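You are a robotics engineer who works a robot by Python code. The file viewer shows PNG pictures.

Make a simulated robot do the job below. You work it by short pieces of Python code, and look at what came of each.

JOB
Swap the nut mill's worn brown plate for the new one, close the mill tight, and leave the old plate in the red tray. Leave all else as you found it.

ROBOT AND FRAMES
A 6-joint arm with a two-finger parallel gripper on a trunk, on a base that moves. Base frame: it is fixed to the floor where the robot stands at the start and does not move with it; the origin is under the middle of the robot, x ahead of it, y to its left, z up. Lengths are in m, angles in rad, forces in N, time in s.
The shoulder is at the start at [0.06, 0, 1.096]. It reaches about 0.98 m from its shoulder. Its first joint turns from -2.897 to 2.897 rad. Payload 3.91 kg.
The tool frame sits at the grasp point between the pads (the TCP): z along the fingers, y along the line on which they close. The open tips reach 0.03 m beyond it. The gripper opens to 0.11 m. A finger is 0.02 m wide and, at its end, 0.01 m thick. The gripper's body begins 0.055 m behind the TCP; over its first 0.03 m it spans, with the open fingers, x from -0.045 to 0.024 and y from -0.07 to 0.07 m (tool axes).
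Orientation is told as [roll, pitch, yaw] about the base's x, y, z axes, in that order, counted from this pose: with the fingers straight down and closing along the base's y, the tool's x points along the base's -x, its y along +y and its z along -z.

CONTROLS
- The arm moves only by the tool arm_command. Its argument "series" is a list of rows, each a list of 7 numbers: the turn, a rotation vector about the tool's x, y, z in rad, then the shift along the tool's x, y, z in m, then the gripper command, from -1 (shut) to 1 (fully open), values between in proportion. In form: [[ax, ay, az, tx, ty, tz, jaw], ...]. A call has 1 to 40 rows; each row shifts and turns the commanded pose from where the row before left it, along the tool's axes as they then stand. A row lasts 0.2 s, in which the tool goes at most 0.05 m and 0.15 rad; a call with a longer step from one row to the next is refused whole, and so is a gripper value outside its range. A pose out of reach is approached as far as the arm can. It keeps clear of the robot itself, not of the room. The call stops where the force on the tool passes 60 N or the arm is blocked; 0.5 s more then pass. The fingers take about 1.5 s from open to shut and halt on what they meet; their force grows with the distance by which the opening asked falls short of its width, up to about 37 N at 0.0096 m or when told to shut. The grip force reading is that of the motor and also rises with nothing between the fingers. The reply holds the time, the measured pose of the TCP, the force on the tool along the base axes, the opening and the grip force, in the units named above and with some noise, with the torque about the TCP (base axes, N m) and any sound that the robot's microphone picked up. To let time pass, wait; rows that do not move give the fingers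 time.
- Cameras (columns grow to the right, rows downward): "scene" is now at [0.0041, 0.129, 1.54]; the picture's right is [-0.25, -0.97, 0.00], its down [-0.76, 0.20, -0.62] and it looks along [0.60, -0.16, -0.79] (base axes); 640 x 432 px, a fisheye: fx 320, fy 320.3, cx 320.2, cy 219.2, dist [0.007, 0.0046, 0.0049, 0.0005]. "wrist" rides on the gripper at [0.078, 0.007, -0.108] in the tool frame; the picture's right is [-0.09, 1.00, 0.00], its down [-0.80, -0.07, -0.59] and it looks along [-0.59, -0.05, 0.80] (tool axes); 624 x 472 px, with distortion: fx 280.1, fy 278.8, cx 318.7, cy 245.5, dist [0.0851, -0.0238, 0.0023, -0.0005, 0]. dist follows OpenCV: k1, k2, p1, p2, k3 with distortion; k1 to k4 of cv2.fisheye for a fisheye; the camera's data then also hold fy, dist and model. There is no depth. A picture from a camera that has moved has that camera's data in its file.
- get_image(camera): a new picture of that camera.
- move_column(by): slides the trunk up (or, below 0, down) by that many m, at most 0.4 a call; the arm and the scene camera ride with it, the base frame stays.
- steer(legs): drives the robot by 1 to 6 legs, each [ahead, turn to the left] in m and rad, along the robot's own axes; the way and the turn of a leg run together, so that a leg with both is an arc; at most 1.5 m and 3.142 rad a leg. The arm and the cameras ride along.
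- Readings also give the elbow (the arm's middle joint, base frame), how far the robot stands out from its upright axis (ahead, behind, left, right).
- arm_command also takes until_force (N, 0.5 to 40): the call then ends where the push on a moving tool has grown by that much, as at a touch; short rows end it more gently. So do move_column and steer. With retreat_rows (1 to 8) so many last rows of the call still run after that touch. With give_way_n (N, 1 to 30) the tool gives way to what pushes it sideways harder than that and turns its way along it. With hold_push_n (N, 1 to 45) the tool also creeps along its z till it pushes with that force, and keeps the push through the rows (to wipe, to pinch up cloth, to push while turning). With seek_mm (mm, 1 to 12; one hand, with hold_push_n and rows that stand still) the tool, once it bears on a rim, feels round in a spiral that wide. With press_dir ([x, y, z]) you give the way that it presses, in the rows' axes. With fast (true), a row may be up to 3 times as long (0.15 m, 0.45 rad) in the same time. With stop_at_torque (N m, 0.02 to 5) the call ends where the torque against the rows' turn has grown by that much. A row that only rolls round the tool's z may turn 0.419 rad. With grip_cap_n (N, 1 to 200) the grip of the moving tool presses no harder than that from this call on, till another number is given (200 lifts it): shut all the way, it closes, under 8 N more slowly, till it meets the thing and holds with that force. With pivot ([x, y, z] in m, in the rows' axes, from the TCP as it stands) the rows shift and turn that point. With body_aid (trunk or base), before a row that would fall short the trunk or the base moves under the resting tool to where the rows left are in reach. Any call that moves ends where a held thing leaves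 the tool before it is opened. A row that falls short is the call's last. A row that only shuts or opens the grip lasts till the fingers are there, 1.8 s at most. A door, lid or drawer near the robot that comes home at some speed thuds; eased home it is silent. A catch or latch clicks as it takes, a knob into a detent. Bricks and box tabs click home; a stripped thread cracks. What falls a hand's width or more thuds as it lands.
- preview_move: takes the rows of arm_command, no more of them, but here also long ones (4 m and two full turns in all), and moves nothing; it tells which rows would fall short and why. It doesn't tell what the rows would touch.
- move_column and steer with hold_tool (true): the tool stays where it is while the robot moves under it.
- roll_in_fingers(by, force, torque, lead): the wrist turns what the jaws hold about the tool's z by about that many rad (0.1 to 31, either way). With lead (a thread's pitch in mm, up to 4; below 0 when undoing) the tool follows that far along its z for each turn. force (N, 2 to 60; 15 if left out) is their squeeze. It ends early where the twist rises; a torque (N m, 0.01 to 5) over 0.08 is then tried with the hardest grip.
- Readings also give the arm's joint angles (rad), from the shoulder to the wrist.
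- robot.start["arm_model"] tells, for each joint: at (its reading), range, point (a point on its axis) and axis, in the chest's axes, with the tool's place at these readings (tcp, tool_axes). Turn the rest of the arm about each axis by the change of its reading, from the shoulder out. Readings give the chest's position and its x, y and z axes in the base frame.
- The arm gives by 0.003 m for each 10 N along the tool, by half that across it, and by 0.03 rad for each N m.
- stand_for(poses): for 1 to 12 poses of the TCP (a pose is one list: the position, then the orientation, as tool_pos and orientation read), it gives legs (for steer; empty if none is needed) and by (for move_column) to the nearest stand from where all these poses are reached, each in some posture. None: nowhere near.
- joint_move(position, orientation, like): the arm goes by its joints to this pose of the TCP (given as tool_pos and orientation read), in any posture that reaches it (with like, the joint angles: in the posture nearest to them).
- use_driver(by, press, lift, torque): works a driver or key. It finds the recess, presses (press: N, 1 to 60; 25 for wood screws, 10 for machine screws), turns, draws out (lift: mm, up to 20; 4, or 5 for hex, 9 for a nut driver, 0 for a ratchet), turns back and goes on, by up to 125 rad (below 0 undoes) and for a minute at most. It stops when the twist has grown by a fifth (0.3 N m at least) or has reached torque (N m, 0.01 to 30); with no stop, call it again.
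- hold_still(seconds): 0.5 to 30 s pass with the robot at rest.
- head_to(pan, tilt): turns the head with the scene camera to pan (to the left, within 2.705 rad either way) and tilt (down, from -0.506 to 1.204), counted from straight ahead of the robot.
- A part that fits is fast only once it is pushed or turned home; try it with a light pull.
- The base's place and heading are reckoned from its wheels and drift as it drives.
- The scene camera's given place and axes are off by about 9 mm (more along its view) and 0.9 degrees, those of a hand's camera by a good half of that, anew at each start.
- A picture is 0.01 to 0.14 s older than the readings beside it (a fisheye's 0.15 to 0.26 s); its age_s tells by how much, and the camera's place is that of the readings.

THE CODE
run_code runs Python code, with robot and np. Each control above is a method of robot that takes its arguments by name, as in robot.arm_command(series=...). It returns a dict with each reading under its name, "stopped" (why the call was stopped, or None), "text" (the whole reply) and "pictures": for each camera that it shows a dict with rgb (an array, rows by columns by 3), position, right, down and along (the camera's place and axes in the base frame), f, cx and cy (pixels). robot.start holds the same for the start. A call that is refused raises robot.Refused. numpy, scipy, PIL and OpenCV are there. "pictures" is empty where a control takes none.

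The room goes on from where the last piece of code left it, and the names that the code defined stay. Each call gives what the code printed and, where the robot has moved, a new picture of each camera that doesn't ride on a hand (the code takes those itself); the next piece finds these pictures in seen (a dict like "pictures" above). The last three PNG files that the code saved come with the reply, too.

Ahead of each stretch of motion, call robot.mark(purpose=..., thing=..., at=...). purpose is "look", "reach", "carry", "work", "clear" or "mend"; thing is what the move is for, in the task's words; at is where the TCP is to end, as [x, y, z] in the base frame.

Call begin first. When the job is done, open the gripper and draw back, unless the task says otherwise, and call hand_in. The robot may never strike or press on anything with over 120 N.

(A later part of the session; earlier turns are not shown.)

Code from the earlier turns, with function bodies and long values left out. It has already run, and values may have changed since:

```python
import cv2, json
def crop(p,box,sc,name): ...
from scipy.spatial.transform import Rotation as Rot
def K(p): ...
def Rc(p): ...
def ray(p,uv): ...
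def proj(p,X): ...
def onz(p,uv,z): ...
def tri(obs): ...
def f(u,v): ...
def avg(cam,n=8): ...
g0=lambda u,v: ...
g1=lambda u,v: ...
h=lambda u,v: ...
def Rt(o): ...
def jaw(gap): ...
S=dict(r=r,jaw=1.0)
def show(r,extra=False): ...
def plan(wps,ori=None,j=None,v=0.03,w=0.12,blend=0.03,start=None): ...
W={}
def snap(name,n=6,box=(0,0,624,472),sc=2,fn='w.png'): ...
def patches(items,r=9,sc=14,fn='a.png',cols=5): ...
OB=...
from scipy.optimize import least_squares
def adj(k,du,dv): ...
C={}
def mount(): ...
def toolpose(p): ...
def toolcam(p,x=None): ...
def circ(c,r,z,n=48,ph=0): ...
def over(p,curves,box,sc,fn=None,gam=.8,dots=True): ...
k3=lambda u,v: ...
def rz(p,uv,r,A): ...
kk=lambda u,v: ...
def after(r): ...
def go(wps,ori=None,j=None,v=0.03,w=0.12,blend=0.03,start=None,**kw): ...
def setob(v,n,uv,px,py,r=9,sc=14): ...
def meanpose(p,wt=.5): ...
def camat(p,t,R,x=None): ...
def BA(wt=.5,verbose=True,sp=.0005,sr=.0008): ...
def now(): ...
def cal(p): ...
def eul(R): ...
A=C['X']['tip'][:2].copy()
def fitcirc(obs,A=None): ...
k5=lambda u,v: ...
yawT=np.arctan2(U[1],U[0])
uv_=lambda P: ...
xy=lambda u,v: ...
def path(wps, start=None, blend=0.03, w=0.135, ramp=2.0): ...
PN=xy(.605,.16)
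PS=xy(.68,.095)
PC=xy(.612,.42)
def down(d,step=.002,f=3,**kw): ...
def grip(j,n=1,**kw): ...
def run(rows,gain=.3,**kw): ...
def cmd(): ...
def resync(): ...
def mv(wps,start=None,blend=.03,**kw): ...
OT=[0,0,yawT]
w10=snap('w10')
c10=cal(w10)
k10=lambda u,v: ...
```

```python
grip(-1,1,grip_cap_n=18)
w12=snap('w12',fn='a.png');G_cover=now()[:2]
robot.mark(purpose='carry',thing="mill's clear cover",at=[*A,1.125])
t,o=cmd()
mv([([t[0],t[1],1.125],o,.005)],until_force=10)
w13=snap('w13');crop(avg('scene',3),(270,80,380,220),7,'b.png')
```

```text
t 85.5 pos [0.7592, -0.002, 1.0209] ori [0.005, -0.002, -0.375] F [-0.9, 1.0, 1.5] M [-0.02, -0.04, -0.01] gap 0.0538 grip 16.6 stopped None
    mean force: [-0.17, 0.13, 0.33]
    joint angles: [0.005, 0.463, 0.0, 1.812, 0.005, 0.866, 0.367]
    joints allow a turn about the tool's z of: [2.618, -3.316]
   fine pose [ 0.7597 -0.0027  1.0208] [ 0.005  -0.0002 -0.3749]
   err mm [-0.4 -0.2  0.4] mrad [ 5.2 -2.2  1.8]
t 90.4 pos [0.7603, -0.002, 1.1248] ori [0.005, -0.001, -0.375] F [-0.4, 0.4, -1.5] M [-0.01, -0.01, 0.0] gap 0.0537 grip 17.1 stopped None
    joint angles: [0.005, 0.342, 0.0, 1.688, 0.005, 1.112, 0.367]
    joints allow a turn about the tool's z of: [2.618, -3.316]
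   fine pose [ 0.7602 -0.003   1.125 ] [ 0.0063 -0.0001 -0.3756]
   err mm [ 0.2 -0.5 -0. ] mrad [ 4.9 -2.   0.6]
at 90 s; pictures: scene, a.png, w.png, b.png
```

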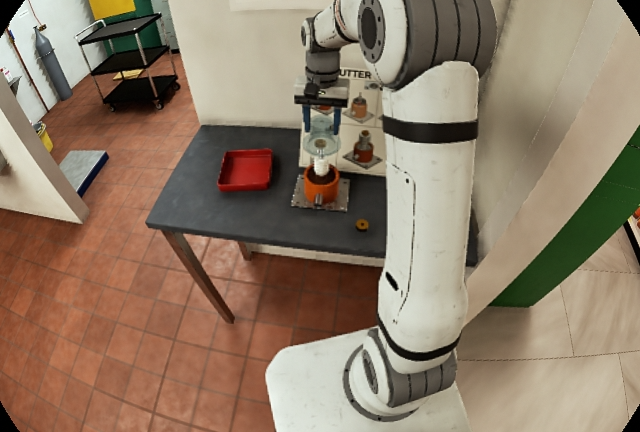

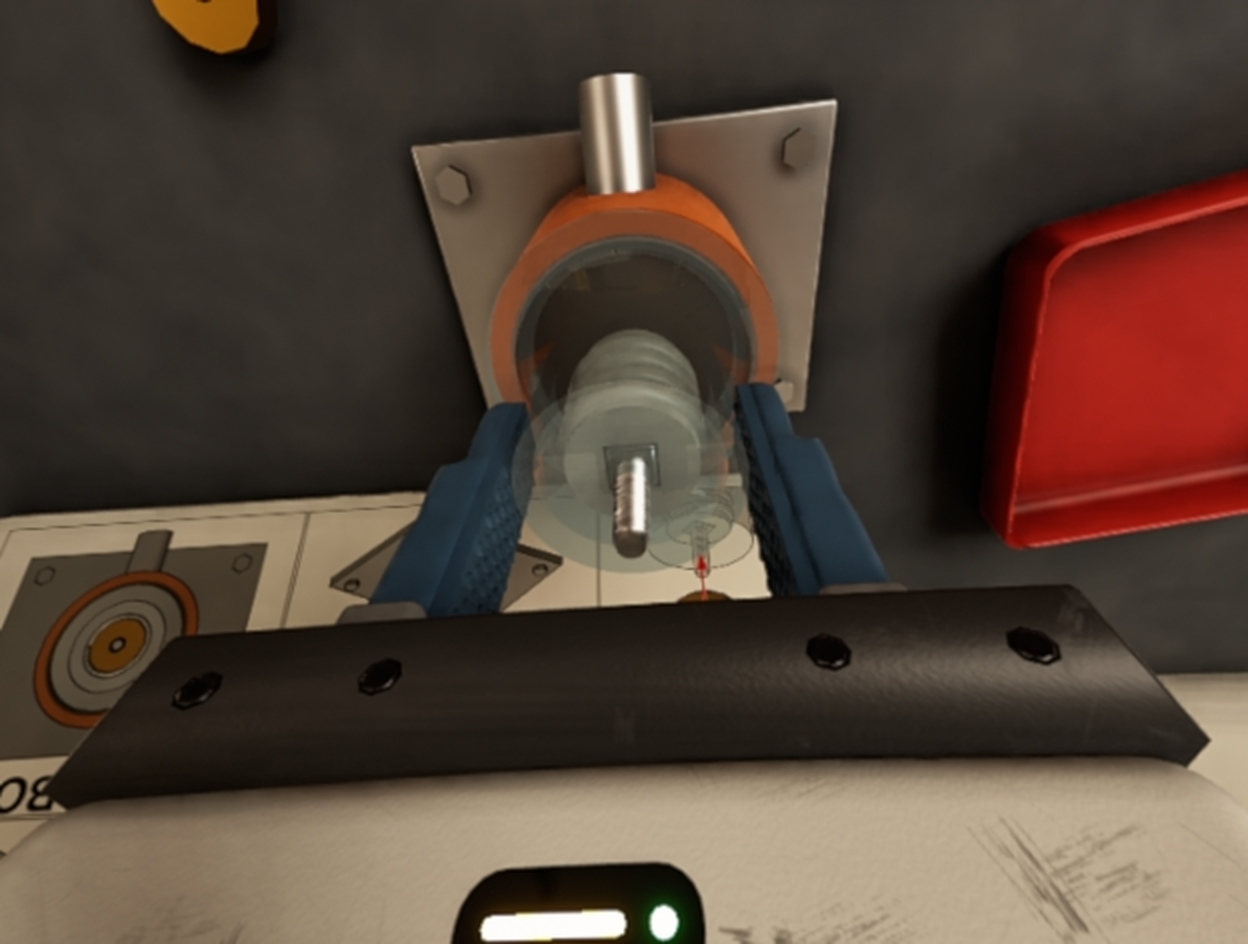

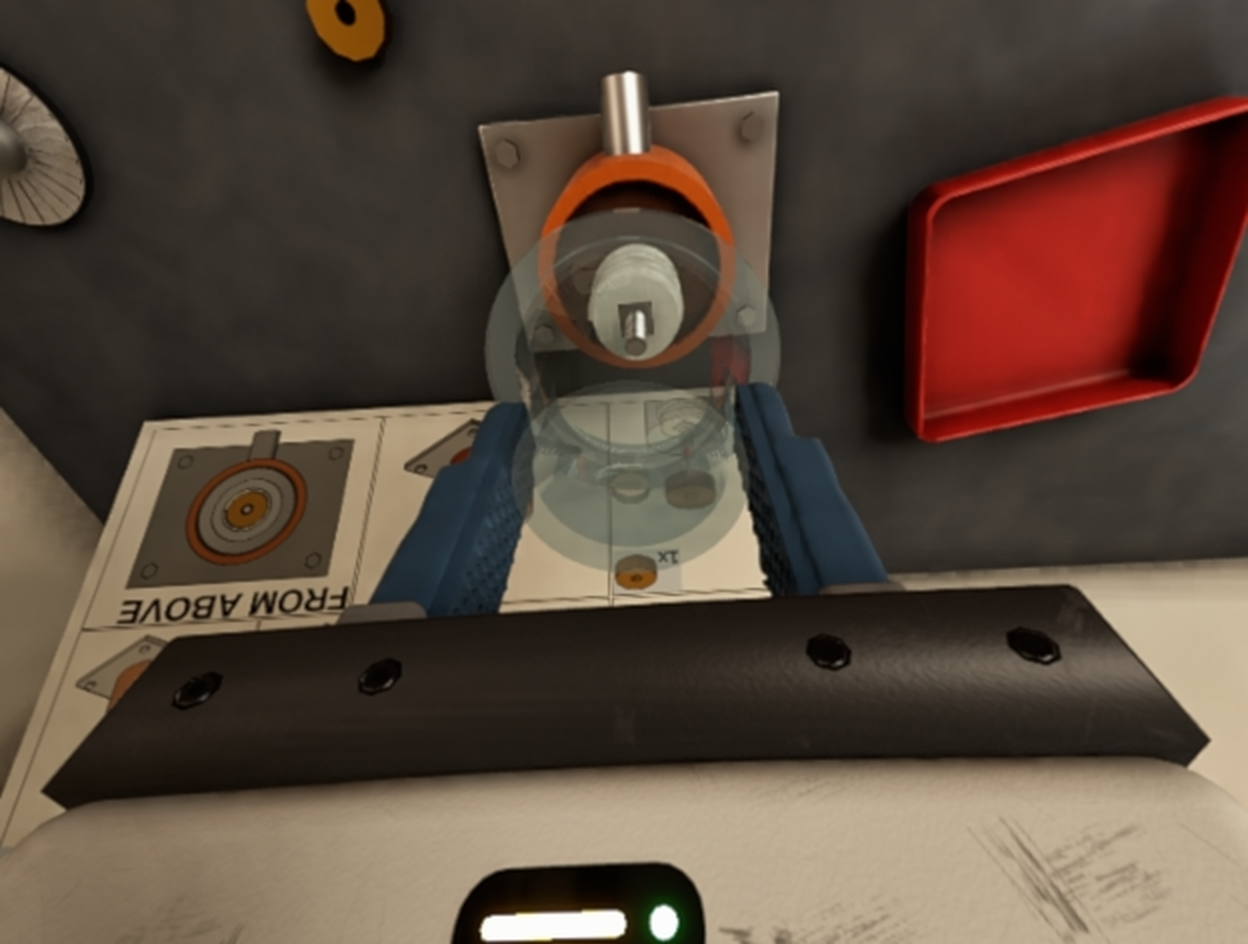

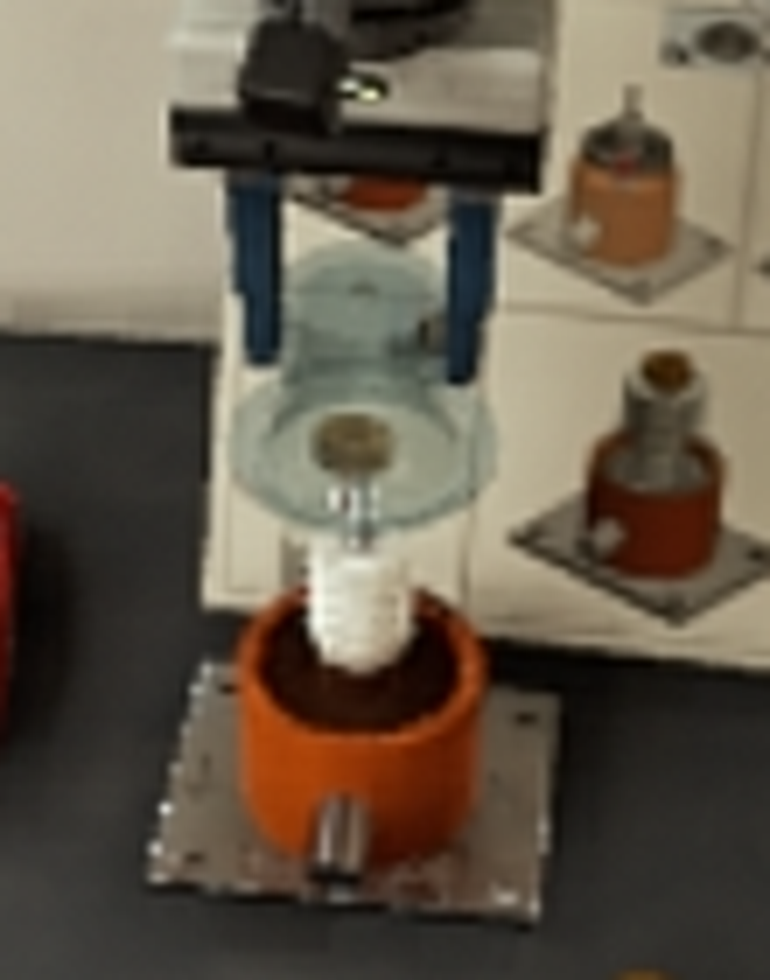

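```python
robot.mark(purpose='carry',thing="mill's clear cover",at=[*PC,.95])
mv([([*(A*.6+PC*.4),1.132],OT,.025),([*PC,1.09],OT,.03),([*PC,.966],OT,.025)])
down(.028,.002,3)
w14=snap('w14')
```

```text
t 93.6 pos [0.7226, 0.1659, 0.9658] ori [0.002, 0.0, -0.375] F [-0.2, -0.3, -0.5] M [0.02, 0.01, -0.03] gap 0.0537 grip 17.2 stopped None
    joint angles: [-0.333, 0.527, 0.0, 1.883, 0.002, 0.73, 0.709]
    joints allow a turn about the tool's z of: [2.269, -3.665]
   fine pose [0.7232 0.1651 0.9661] [ 0.0017  0.0003 -0.3749]
   err mm [-0.4 -0.3  0.1] mrad [ 1.7 -0.3  1.8]
t 96.0 pos [0.7231, 0.1649, 0.9521] ori [0.003, 0.0, -0.375] F [-0.1, -0.2, 1.3] M [0.07, -0.01, 0.02] gap 0.0537 grip 17.0 stopped stopped in row 9: the force on the tool changed by as much as was asked; the commanded pose now lies on the row's line, as far along as the tool got
    joint angles: [-0.333, 0.553, 0.0, 1.89, 0.003, 0.698, 0.705]
    joints allow a turn about the tool's z of: [2.269, -3.665]
    stopped in row 9: the force on the tool changed by as much as was asked; the commanded pose now lies on the row's line, as far along as the tool got
   fine pose [0.7231 0.1647 0.9525] [ 0.0034  0.0002 -0.3748]
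   err mm [-0.4 -0.6  0. ] mrad [ 2.8 -0.9  1.4]
at 96 s; pictures: scene, w.png
```

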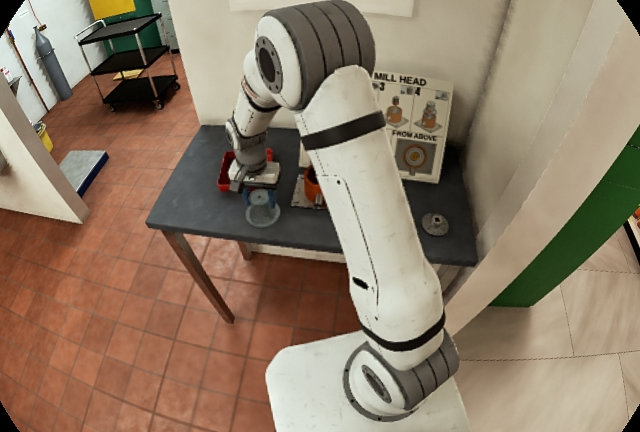

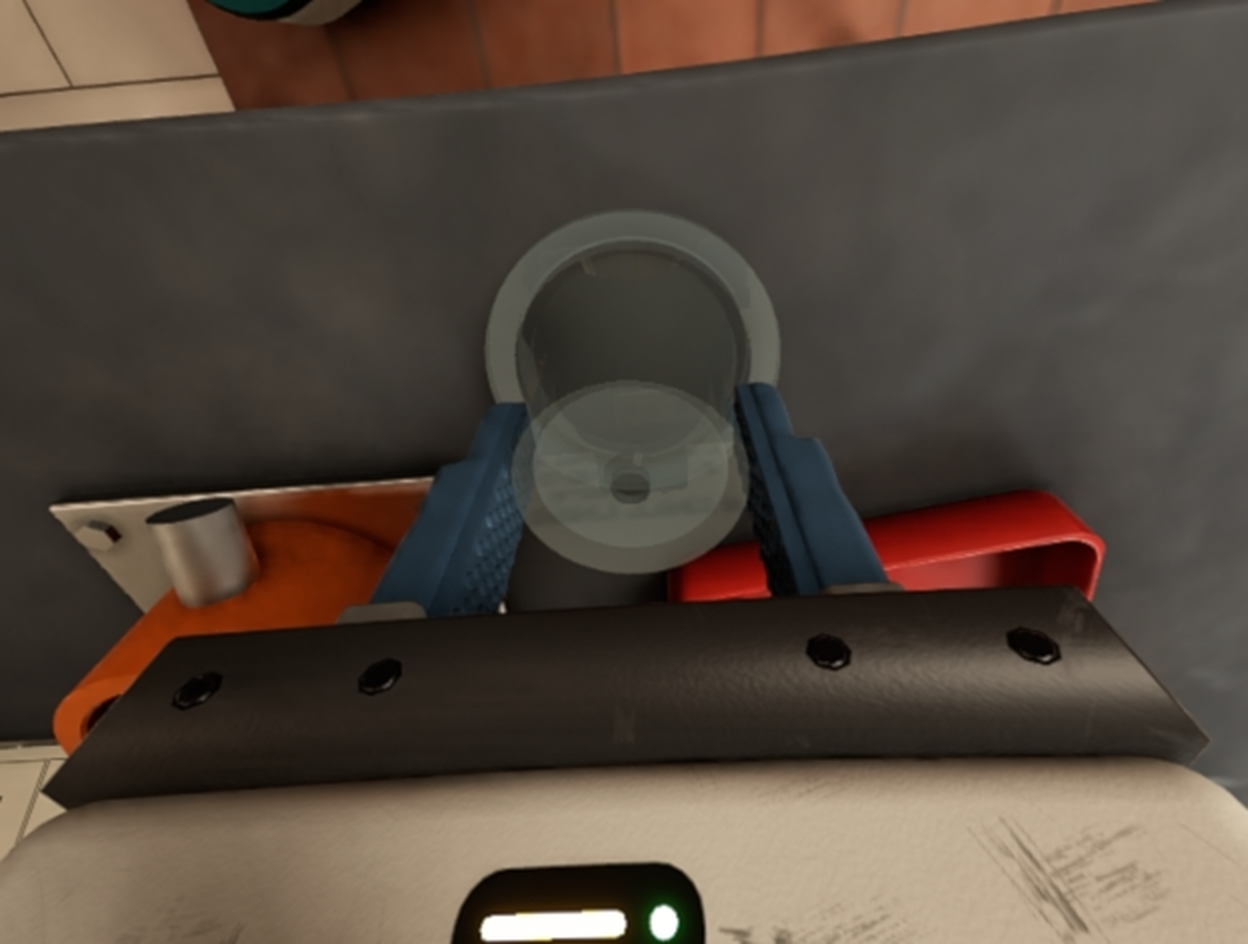

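```python
P_cover=now()[:2]
robot.mark(purpose='clear',thing="mill's clear cover",at=[*PC,.952])
grip(jaw(.07))
w15=snap('w15',fn=None)
robot.mark(purpose='reach',thing="mill's feed screw",at=[*A,1.008])
mv([([*PC,1.03],OT,.025,jaw(.07)),([*(A*.4+PC*.6),1.105],OT,.03,jaw(.056)),([*A,1.105],OT,.03,jaw(.056)),([*A,1.055],OT,.018,jaw(.056))])
w16=snap('w16');crop(w16,(260,120,380,250),8,'b.png')
```

```text
t 96.7 pos [0.7232, 0.1649, 0.9518] ori [0.003, 0.0, -0.375] F [-0.4, 0.3, 0.3] M [-0.02, 0.0, 0.02] gap 0.0701 grip 0.1 stopped None
    mean force: [-0.21, -0.29, 0.64]
    joint angles: [-0.332, 0.553, 0.0, 1.888, 0.003, 0.696, 0.705]
    joints allow a turn about the tool's z of: [2.269, -3.665]
   fine pose [0.7233 0.1647 0.9522] [ 0.0034  0.0003 -0.3748]
   err mm [-0.1 -0.4 -0.3] mrad [ 1.9 -0.5  1. ]
t 100.2 pos [0.7604, -0.0015, 1.0561] ori [-0.005, 0.001, -0.375] F [-0.1, 0.2, -0.8] M [0.03, 0.01, 0.01] gap 0.0558 grip 0.0 stopped None
    joint angles: [0.0, 0.415, 0.0, 1.778, -0.003, 0.949, 0.375]
    joints allow a turn about the tool's z of: [2.618, -3.316]
   fine pose [ 0.7603 -0.0023  1.0561] [-0.004   0.0011 -0.3748]
   err mm [0.1 0.2 1.1] mrad [-3.3  2.5  2. ]
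at 100 s; pictures: scene, w.png, b.png
```

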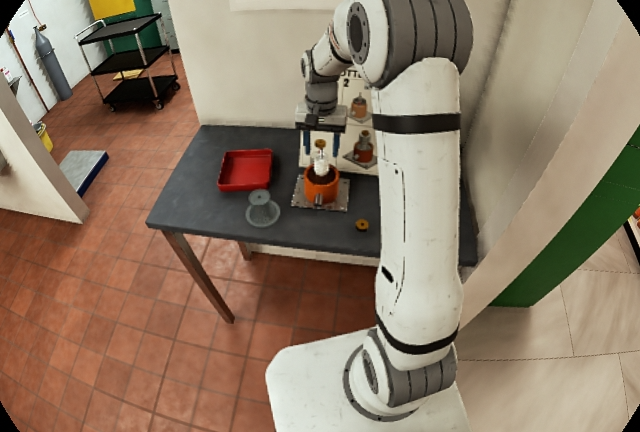

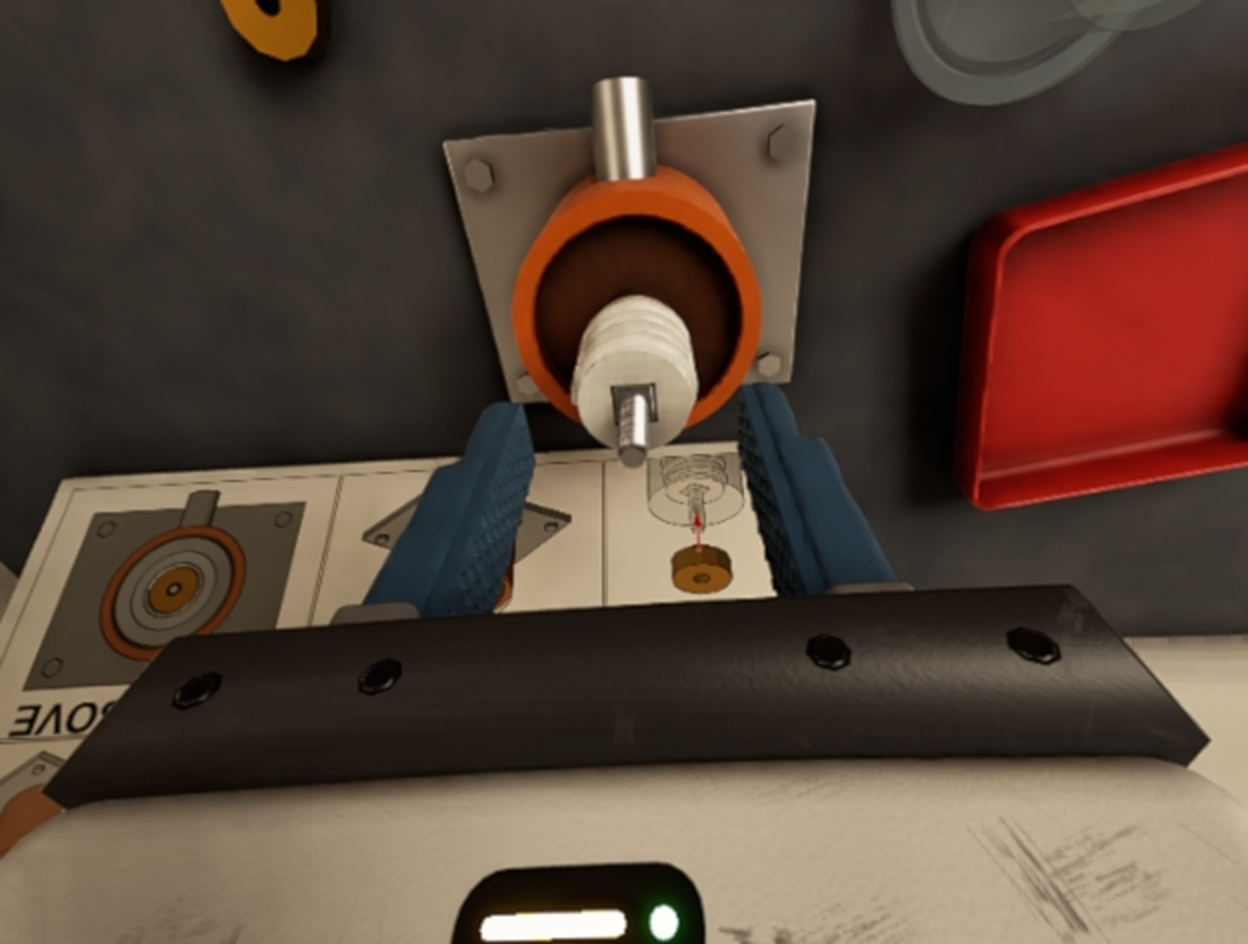

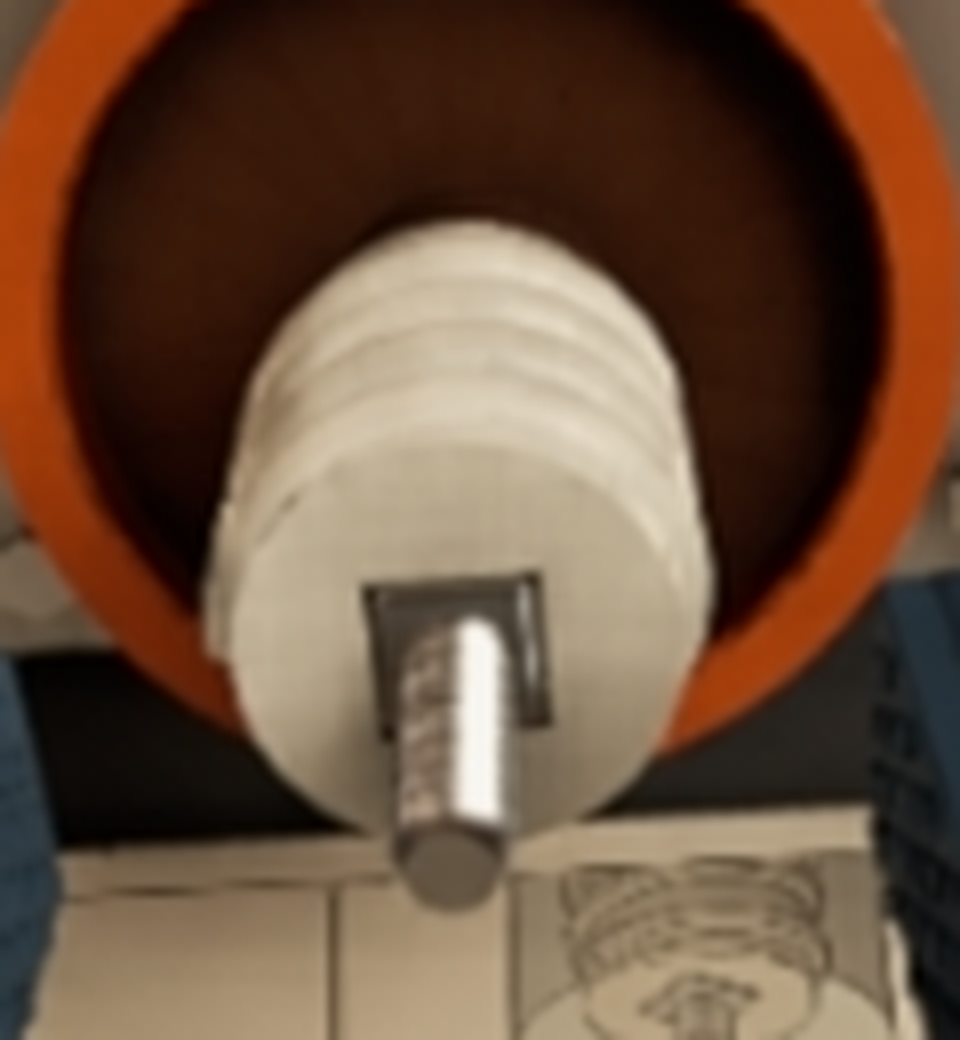

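```python
c16=cal(w16);k16=lambda u,v:(260+u/8-.5,120+v/8-.5)
print('tip',onz(c16,k16(450,872),1.0408))
print('screwtop',fitcirc([(c16,[k16(*a) for a in[(230,640),(290,500),(450,442),(600,480),(685,620),(665,745),(590,815),(330,818),(255,745)]])],A))
print('rim in',fitcirc([(c16,[k16(*a) for a in[(57,320),(100,500),(175,5),(735,5),(890,300),(820,550)]]+[h(637,215)])],A))
print('bottom',rz(c16,k16(470,220),.019,A))
Q=onz(c16,np.array([k16(*a) for a in[(362,584),(541,569),(553,724),(383,741)]]),1.0095);print([(uv_(q)-uv_(A))*1e3 for q in Q])
mv([([*A,1.008],OT,.015,jaw(.052))])
grip(-1,1,grip_cap_n=18)
w17=snap('w17',fn='a.png');G_screw=now()[:2]
robot.mark(purpose='carry',thing="mill's feed screw",at=[*A,1.10])
t,o=cmd()
mv([([t[0],t[1],1.10],o,.005)],until_force=10)
w18=snap('w18');crop(avg('scene',3),(270,80,380,220),7,'b.png')
```

```text
tip [ 0.7611 -0.0027  1.0408]
screwtop (array([0.0166, 1.0137]), np.float64(0.0004873625792186191))
rim in (array([0.0385, 0.9546]), np.float64(0.0008706116107800865))
bottom (np.float64(0.9742954057840825), np.float64(0.8495328630166752))
[array([-4.4459, -6.3275]), array([-4.5192,  6.6742]), array([8.2238, 6.6547]), array([ 8.601 , -6.3123])]
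t 101.7 pos [0.7617, -0.0021, 1.0076] ori [-0.005, 0.001, -0.375] F [0.4, -0.7, -0.8] M [0.02, 0.0, 0.02] gap 0.0519 grip 0.1 stopped None
    joint angles: [0.002, 0.483, 0.0, 1.82, -0.003, 0.84, 0.375]
    joints allow a turn about the tool's z of: [2.618, -3.316]
   fine pose [ 0.7616 -0.002   1.0069] [-0.0034  0.0018 -0.3752]
   err mm [ 1.3  0.5 -1.1] mrad [-2.5  2.9  1.5]
t 102.9 pos [0.7622, -0.002, 1.0077] ori [-0.005, 0.001, -0.375] F [-0.7, 0.2, -0.8] M [0.01, 0.01, -0.02] gap 0.0359 grip 16.6 stopped None
    mean force: [-0.01, 0.15, 0.1]
    joint angles: [0.002, 0.485, 0.0, 1.819, -0.003, 0.841, 0.375]
    joints allow a turn about the tool's z of: [2.618, -3.316]
   fine pose [ 0.7621 -0.0019  1.0069] [-0.0035  0.002  -0.3752]
   err mm [ 1.4  0.5 -0.7] mrad [-1.8  2.2  1. ]
t 107.5 pos [0.7604, -0.0017, 1.1004] ori [-0.005, 0.001, -0.375] F [0.1, 0.4, -0.3] M [-0.01, -0.02, 0.02] gap 0.0359 grip 15.8 stopped None
    joint angles: [0.0, 0.368, 0.0, 1.717, -0.003, 1.059, 0.377]
    joints allow a turn about the tool's z of: [2.618, -3.316]
   fine pose [ 0.7613 -0.0023  1.1003] [-0.0036  0.0014 -0.3751]
   err mm [ 0.2 -0.1  0.3] mrad [-1.5  1.1  0.9]
at 108 s; pictures: scene, a.png, w.png, b.png
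```

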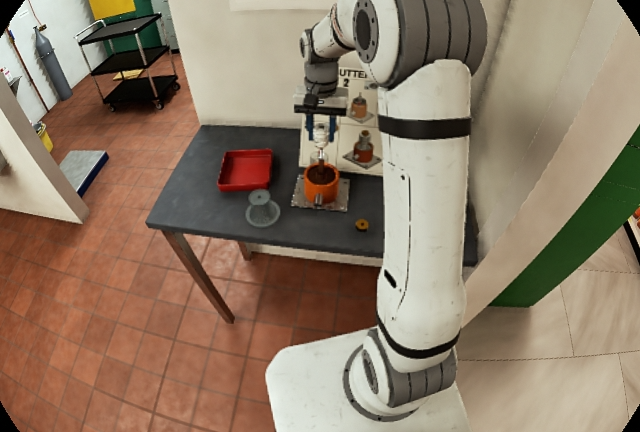

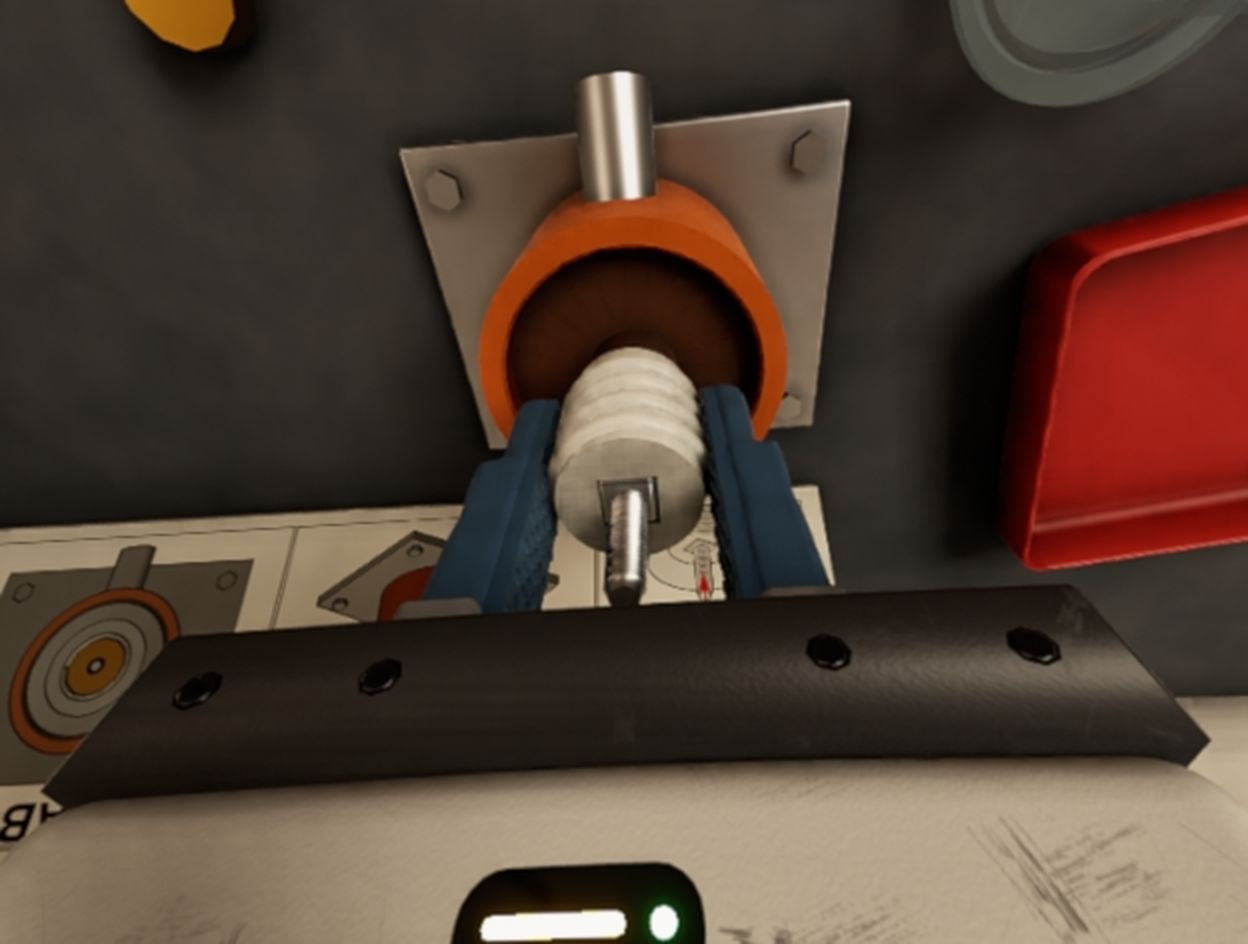

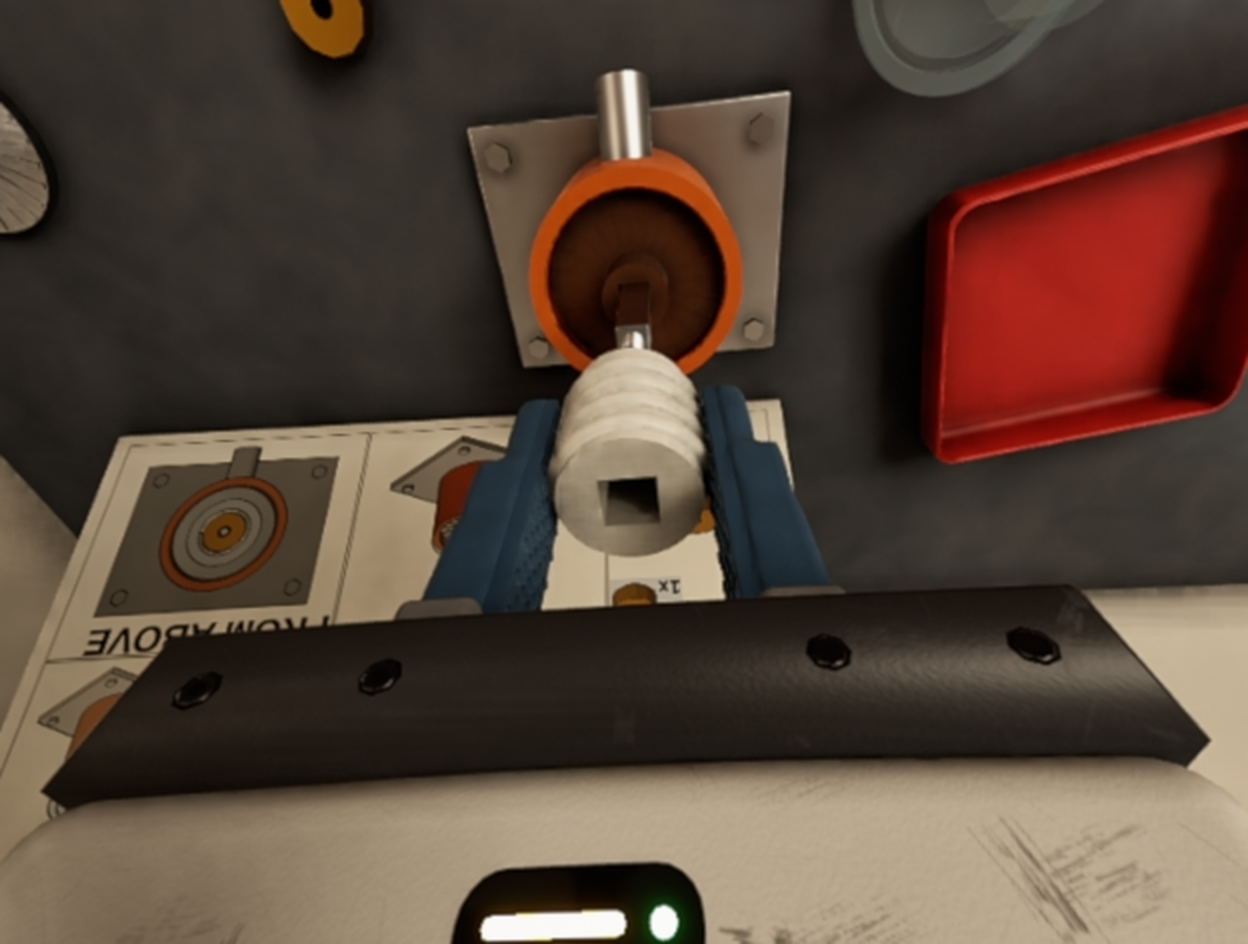

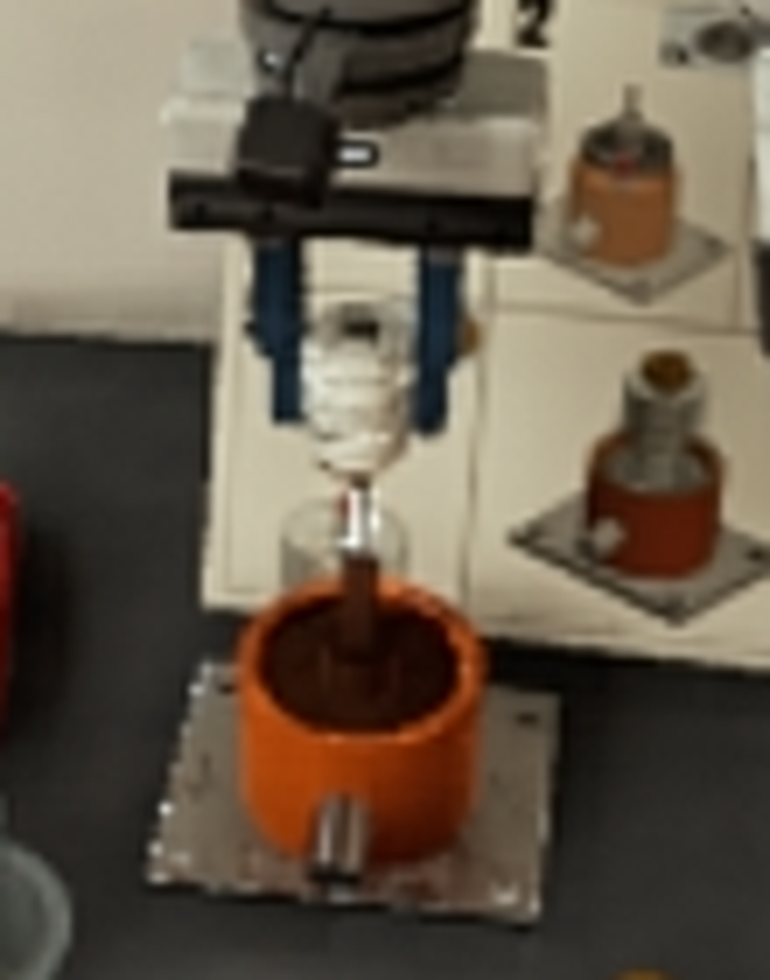

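```python
robot.mark(purpose='carry',thing="mill's feed screw",at=[*PS,.924])
mv([([*(A*.6+PS*.4),1.107],OT,.025),([*PS,1.06],OT,.03),([*PS,.94],OT,.025)])
down(.028,.002,3)
w19=snap('w19')
```

```text
t 110.6 pos [0.6677, -0.1612, 0.9393] ori [-0.005, 0.001, -0.375] F [0.1, -0.3, -0.7] M [0.0, 0.01, 0.01] gap 0.0359 grip 15.9 stopped None
    joint angles: [0.358, 0.483, 0.0, 2.072, -0.007, 0.59, 0.021]
    joints allow a turn about the tool's z of: [2.967, -2.967]
   fine pose [ 0.6677 -0.1616  0.939 ] [-0.0038  0.0019 -0.3751]
   err mm [ 0.4  0.2 -1. ] mrad [-2.8  3.2  1.6]
t 113.5 pos [0.667, -0.1615, 0.9205] ori [-0.005, 0.001, -0.375] F [-0.2, -1.1, 1.1] M [0.01, -0.04, 0.0] gap 0.0359 grip 16.1 stopped stopped in row 12: the force on the tool changed by as much as was asked; the commanded pose now lies on the row's line, as far along as the tool got
    joint angles: [0.36, 0.522, 0.0, 2.079, -0.005, 0.543, 0.021]
    joints allow a turn about the tool's z of: [2.967, -2.967]
    stopped in row 12: the force on the tool changed by as much as was asked; the commanded pose now lies on the row's line, as far along as the tool got
   fine pose [ 0.667  -0.1618  0.9199] [-0.004   0.0017 -0.3754]
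   err mm [-0.4 -0.  -0. ] mrad [-2.2  2.1  0.8]
at 113 s; pictures: scene, w.png
```

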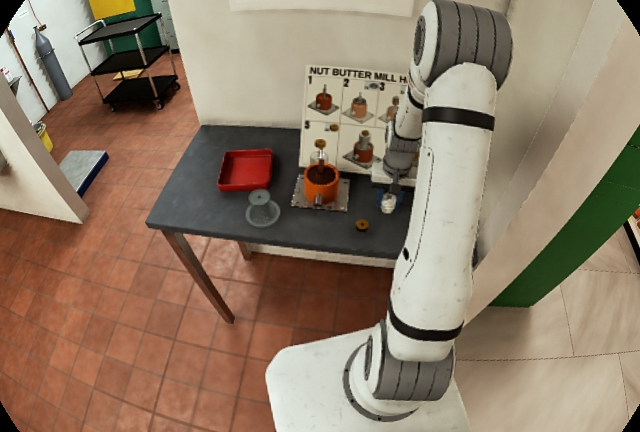

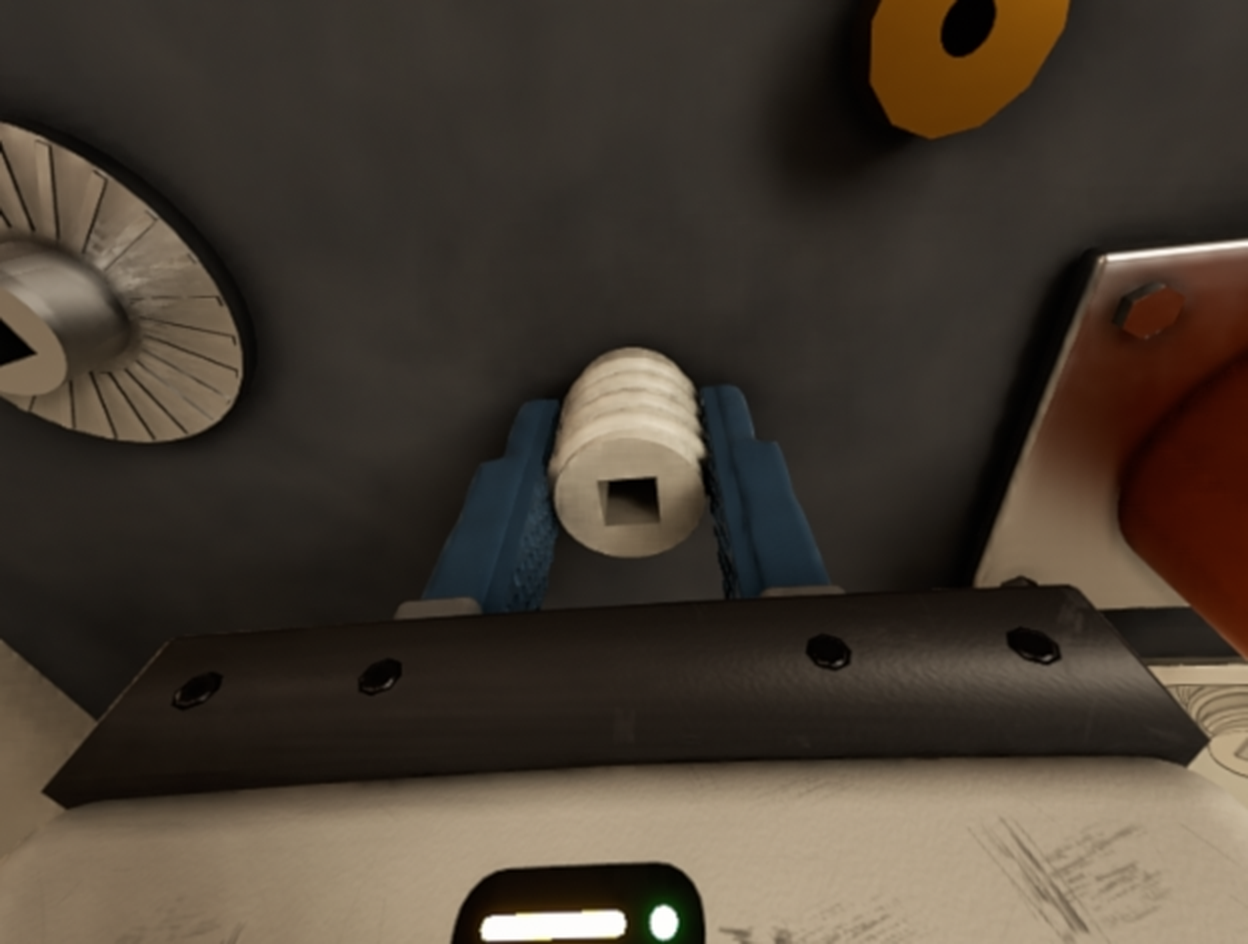

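```python
P_screw=now()[:2]
robot.mark(purpose='clear',thing="mill's feed screw",at=[*PS,.92])
grip(jaw(.052))
w20=snap('w20',fn=None)
robot.mark(purpose='reach',thing="worn brown plate",at=[*A,.988])
mv([([*PS,1.0],OT,.025,jaw(.052)),([*(A*.4+PS*.6),1.105],OT,.03,jaw(.044)),([*A,1.105],OT,.03,jaw(.044)),([*A,1.01],OT,.018,jaw(.044))])
w21=snap('w21');crop(w21,(250,130,380,305),7,'b.png')
```

```text
t 114.6 pos [0.6672, -0.1615, 0.9202] ori [-0.005, 0.001, -0.375] F [-0.3, 0.2, -0.4] M [0.0, 0.01, -0.04] gap 0.0524 grip 0.1 stopped None
    mean force: [-0.32, 0.06, 0.43]
    joint angles: [0.358, 0.522, 0.0, 2.079, -0.005, 0.543, 0.021]
    joints allow a turn about the tool's z of: [2.967, -2.967]
   fine pose [ 0.6672 -0.1618  0.9196] [-0.004   0.0018 -0.3754]
   err mm [-0.1 -0.  -0.3] mrad [-1.5  1.6  0.6]
t 118.6 pos [0.7602, -0.0035, 1.0128] ori [0.003, -0.002, -0.376] F [0.3, -0.3, 0.1] M [0.01, -0.01, -0.02] gap 0.044 grip 0.1 stopped None
    joint angles: [0.003, 0.475, 0.0, 1.822, 0.003, 0.843, 0.372]
    joints allow a turn about the tool's z of: [2.618, -3.316]
   fine pose [ 0.7602 -0.0034  1.0127] [ 0.0037 -0.001  -0.3772]
   err mm [-0.1 -0.9  2.7] mrad [ 3.  -2.3 -0.5]
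at 119 s; pictures: scene, w.png, b.png
```

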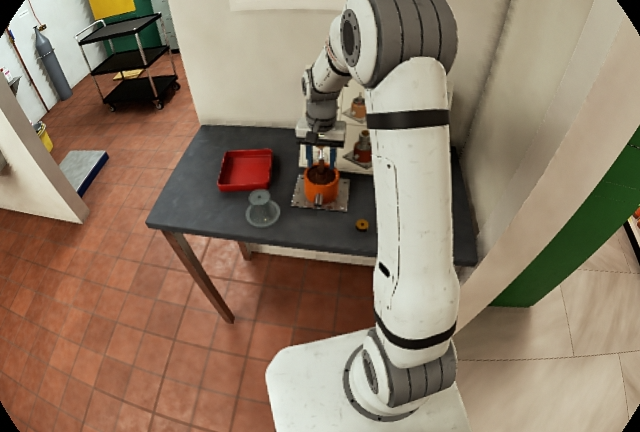

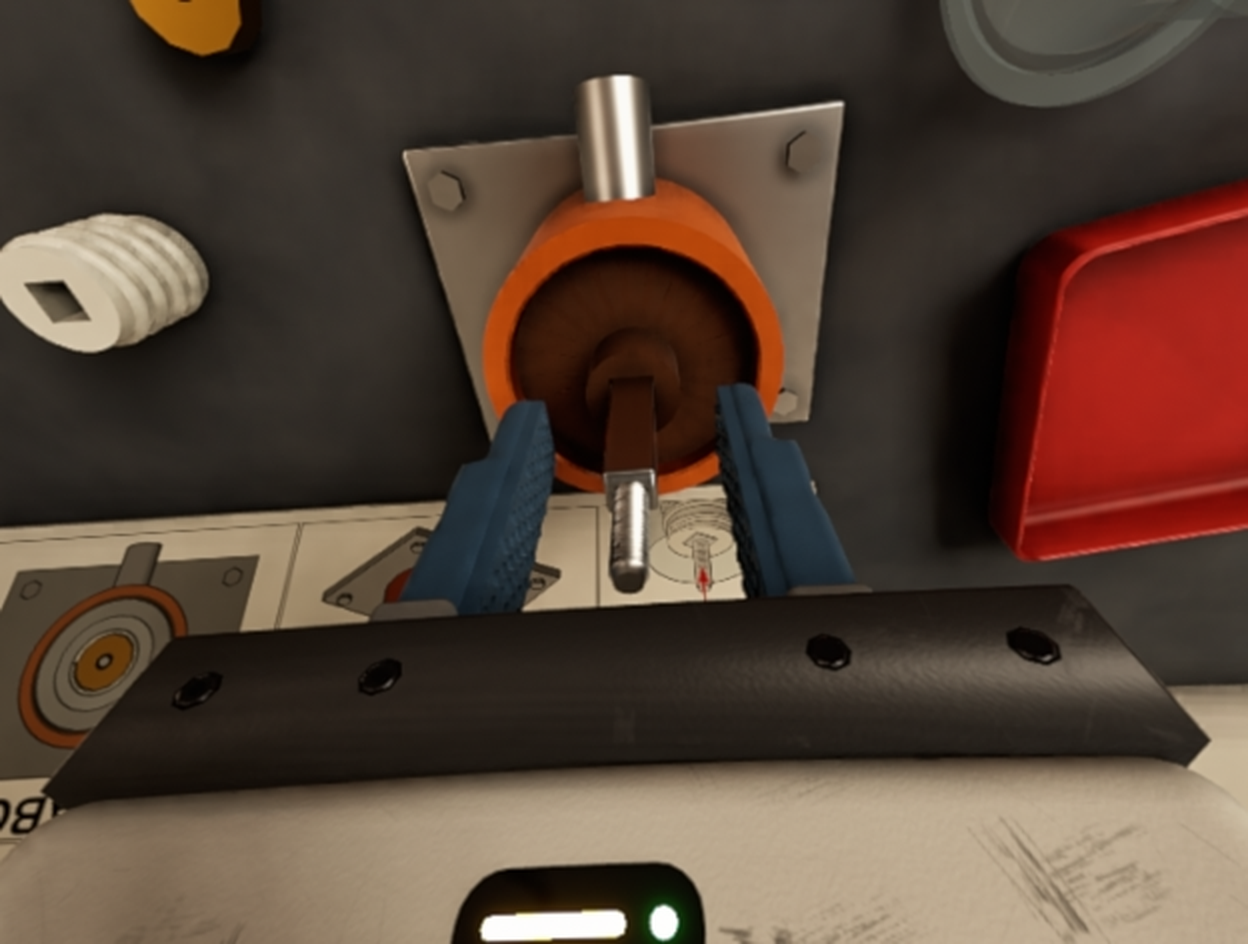

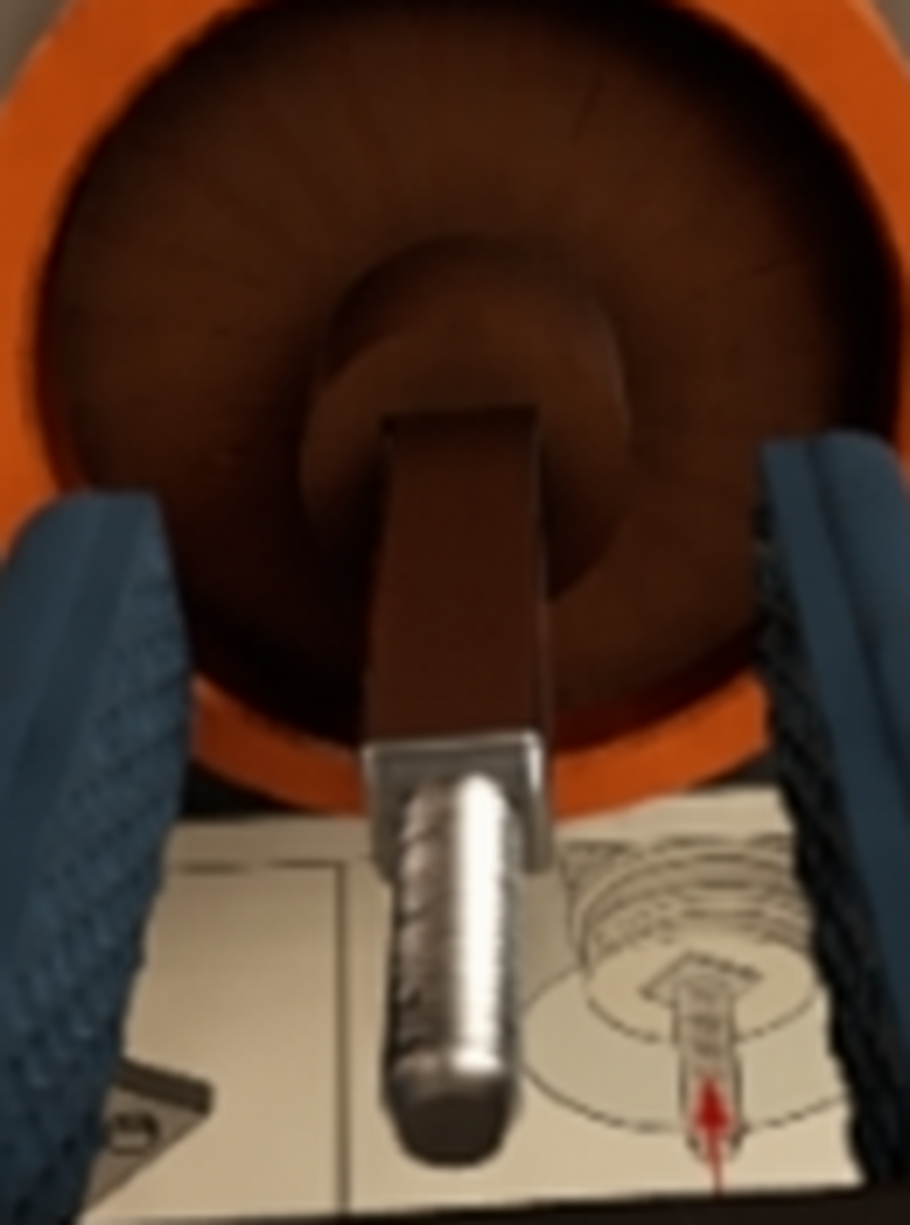

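```python
def match(p,c,n,ref,rad=9,srch=5):
    Xn=C['X'][n];u0=proj(c,Xn)
    if not(rad+srch<u0[0]<623-rad-srch and rad+srch<u0[1]<300):return None
    ui=np.round(u0).astype(int);g=np.stack(np.meshgrid(np.arange(-rad,rad+1)+ui[0],np.arange(-rad,rad+1)+ui[1]),-1).reshape(-1,2)
    cr=C['cams'][ref];m=(proj(cr,onz(c,g,Xn[2]))+np.array(OB[(ref,n)])-proj(cr,Xn)).reshape(2*rad+1,2*rad+1,2).astype(np.float32)
    T=cv2.remap(cv2.cvtColor(cr['rgb'],7).astype(np.float32),m[...,0],m[...,1],cv2.INTER_CUBIC)
    I=cv2.cvtColor(p['rgb'],7).astype(np.float32)[ui[1]-rad-srch:ui[1]+rad+srch+1,ui[0]-rad-srch:ui[0]+rad+srch+1]
    k=8;Rr=cv2.matchTemplate(cv2.resize(I,None,fx=k,fy=k,interpolation=2),cv2.resize(T,None,fx=k,fy=k,interpolation=2),cv2.TM_CCOEFF_NORMED);_,mx,_,loc=cv2.minMaxLoc(Rr)
    return u0+np.array(loc)/k-srch,mx
def locate(p,extra=[],verbose=True):
    c=cal(p);obs=[]
    for n in['FL','FR','BL','BR','bFR','bBL','bBR','cBR']:
        ms=[match(p,c,n,ref) for ref in('w2','w3','w4','w5') if(ref,n) in OB];ms=[m for m in ms if m and m[1]>.9]
        if ms:
            u=np.mean([m[0] for m in ms],0)
            if np.linalg.norm(u-proj(c,C['X'][n]))<4: obs.append((C['X'][n],u,n))
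    obs+=extra;t,R=meanpose(p)
    f=lambda d:camat(p,t+d[:3],Rot.from_rotvec(d[3:]).as_matrix()@R)
    s=least_squares(lambda d:np.r_[d[:3]/.0005,d[3:]/.0007,((proj(f(d),[o[0] for o in obs])-[o[1] for o in obs])/.35).ravel()],np.zeros(6),x_scale=1e-3,loss='soft_l1',f_scale=1.5)
    q=f(s.x)
    if verbose:print('loc',[o[2] for o in obs],'d',(s.x*1e3).round(1),'T',q['T'],'rel A uv mm',((uv_(q['T'])-uv_(A))*1e3).round(1),'ori',eul(q['R']),'rms',np.sqrt(np.mean(s.fun**2)).round(2))
    return q
for k in['w10','w11','w12','w13','w16','w17','w18','w21']:print(k,end=' ');C['cams'][k]=locate(W[k])
c21=C['cams']['w21'];k21=lambda u,v:(250+u/7-.5,130+v/7-.5)
print('tip',tri([(C['cams']['w10'],k10(502,583)),(C['cams']['w16'],k16(450,872)),(c21,k21(452,1130)),(C['cams']['w6'],OB[('w6','tip')])]))
print('hubtop',fitcirc([(c21,[k21(*a) for a in[(301,470),(335,380),(400,335),(633,450),(600,560),(555,595),(320,540)]])],A))
print('hubfoot',rz(c21,k21(465,232),.014,A))
for z in(.966,):print([(uv_(onz(c21,k21(*a),z))-uv_(A))*1e3 for a in[(382,416),(538,405)]])
for z in(1.012,1.014):print([(uv_(onz(c21,k21(*a),z))-uv_(A))*1e3 for a in[(362,745),(545,730),(552,868),(375,880)]])
```

```text
w10 loc ['FL', 'FR', 'BL', 'BR', 'bFR', 'bBL', 'bBR', 'cBR'] d [ 0.2 -0.3 -0.1  0.3 -0.1  0.5] T [ 0.76   -0.0014  1.0806] rel A uv mm [-0.7  0.9] ori [-0.0021  0.0001 -0.3759] rms 0.5
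w11 loc ['FL', 'FR', 'bFR'] d [ 0.7 -0.2  0.  -0.1 -0.1  0.2] T [ 0.7603 -0.0026  1.0213] rel A uv mm [ 0. -0.] ori [-0.0022 -0.0001 -0.3767] rms 0.56
w12 loc ['FL', 'FR', 'BL', 'bFR'] d [ 0.4  0.1  0.2  0.  -0.1 -0.1] T [ 0.7601 -0.0026  1.021 ] rel A uv mm [-0.1 -0.2] ori [ 0.005  -0.0003 -0.375 ] rms 0.35
w13 loc ['FL', 'FR', 'bFR', 'cBR'] d [-0.3  0.  -0.2  0.1  0.1  0.1] T [ 0.7599 -0.003   1.1248] rel A uv mm [-0.2 -0.6] ori [ 0.0063  0.     -0.3755] rms 0.29
w16 loc ['FL', 'FR', 'BL', 'bFR', 'cBR'] d [-0.8  0.3 -1.   1.2  0.1  0.2] T [ 0.7595 -0.002   1.0551] rel A uv mm [-0.9  0.2] ori [-0.0029  0.0016 -0.3746] rms 1.12
w17 loc ['FL', 'FR', 'BL', 'bFR'] d [-1.1 -0.1  0.1 -0.   0.1  0.1] T [ 0.761  -0.002   1.0071] rel A uv mm [0.5 0.7] ori [-0.0036  0.0021 -0.3751] rms 0.65
w18 loc ['FL', 'FR', 'BL', 'BR', 'bFR', 'bBL', 'bBR', 'cBR'] d [-0.   0.6 -0.3  0.4 -0.   0.3] T [ 0.7613 -0.0017  1.1001] rel A uv mm [0.7 1.1] ori [-0.0032  0.0016 -0.3748] rms 0.53
w21 loc ['FL', 'FR', 'BL', 'bFR'] d [-0.2  1.3 -0.7  0.2  0.   0. ] T [ 0.76   -0.0021  1.012 ] rel A uv mm [-0.4  0.2] ori [ 0.0038 -0.0009 -0.3772] rms 0.83
tip (array([ 0.7601, -0.0022,  1.0405]), [array([0. , 0.1]), array([0. , 0.3]), array([-0.2, -0.5]), array([-0.1,  0.1])])
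hubtop (array([0.0757, 1.1148]), np.float64(1.2499362656015478e-11))
hubfoot (np.float64(0.943805620620427), np.float64(0.8663619964869814))
[array([-7.3198, -5.9814]), array([-7.123 ,  6.7927])]
[array([-5.9851, -5.3451]), array([-6.078 ,  6.3023]), array([5.0227, 5.9325]), array([ 4.9675, -5.9041])]
[array([-7.3318, -5.0605]), array([-7.4229,  6.3602]), array([3.4618, 5.9976]), array([ 3.4076, -5.6086])]
at 119 s; pictures: none, as the robot has not moved
```

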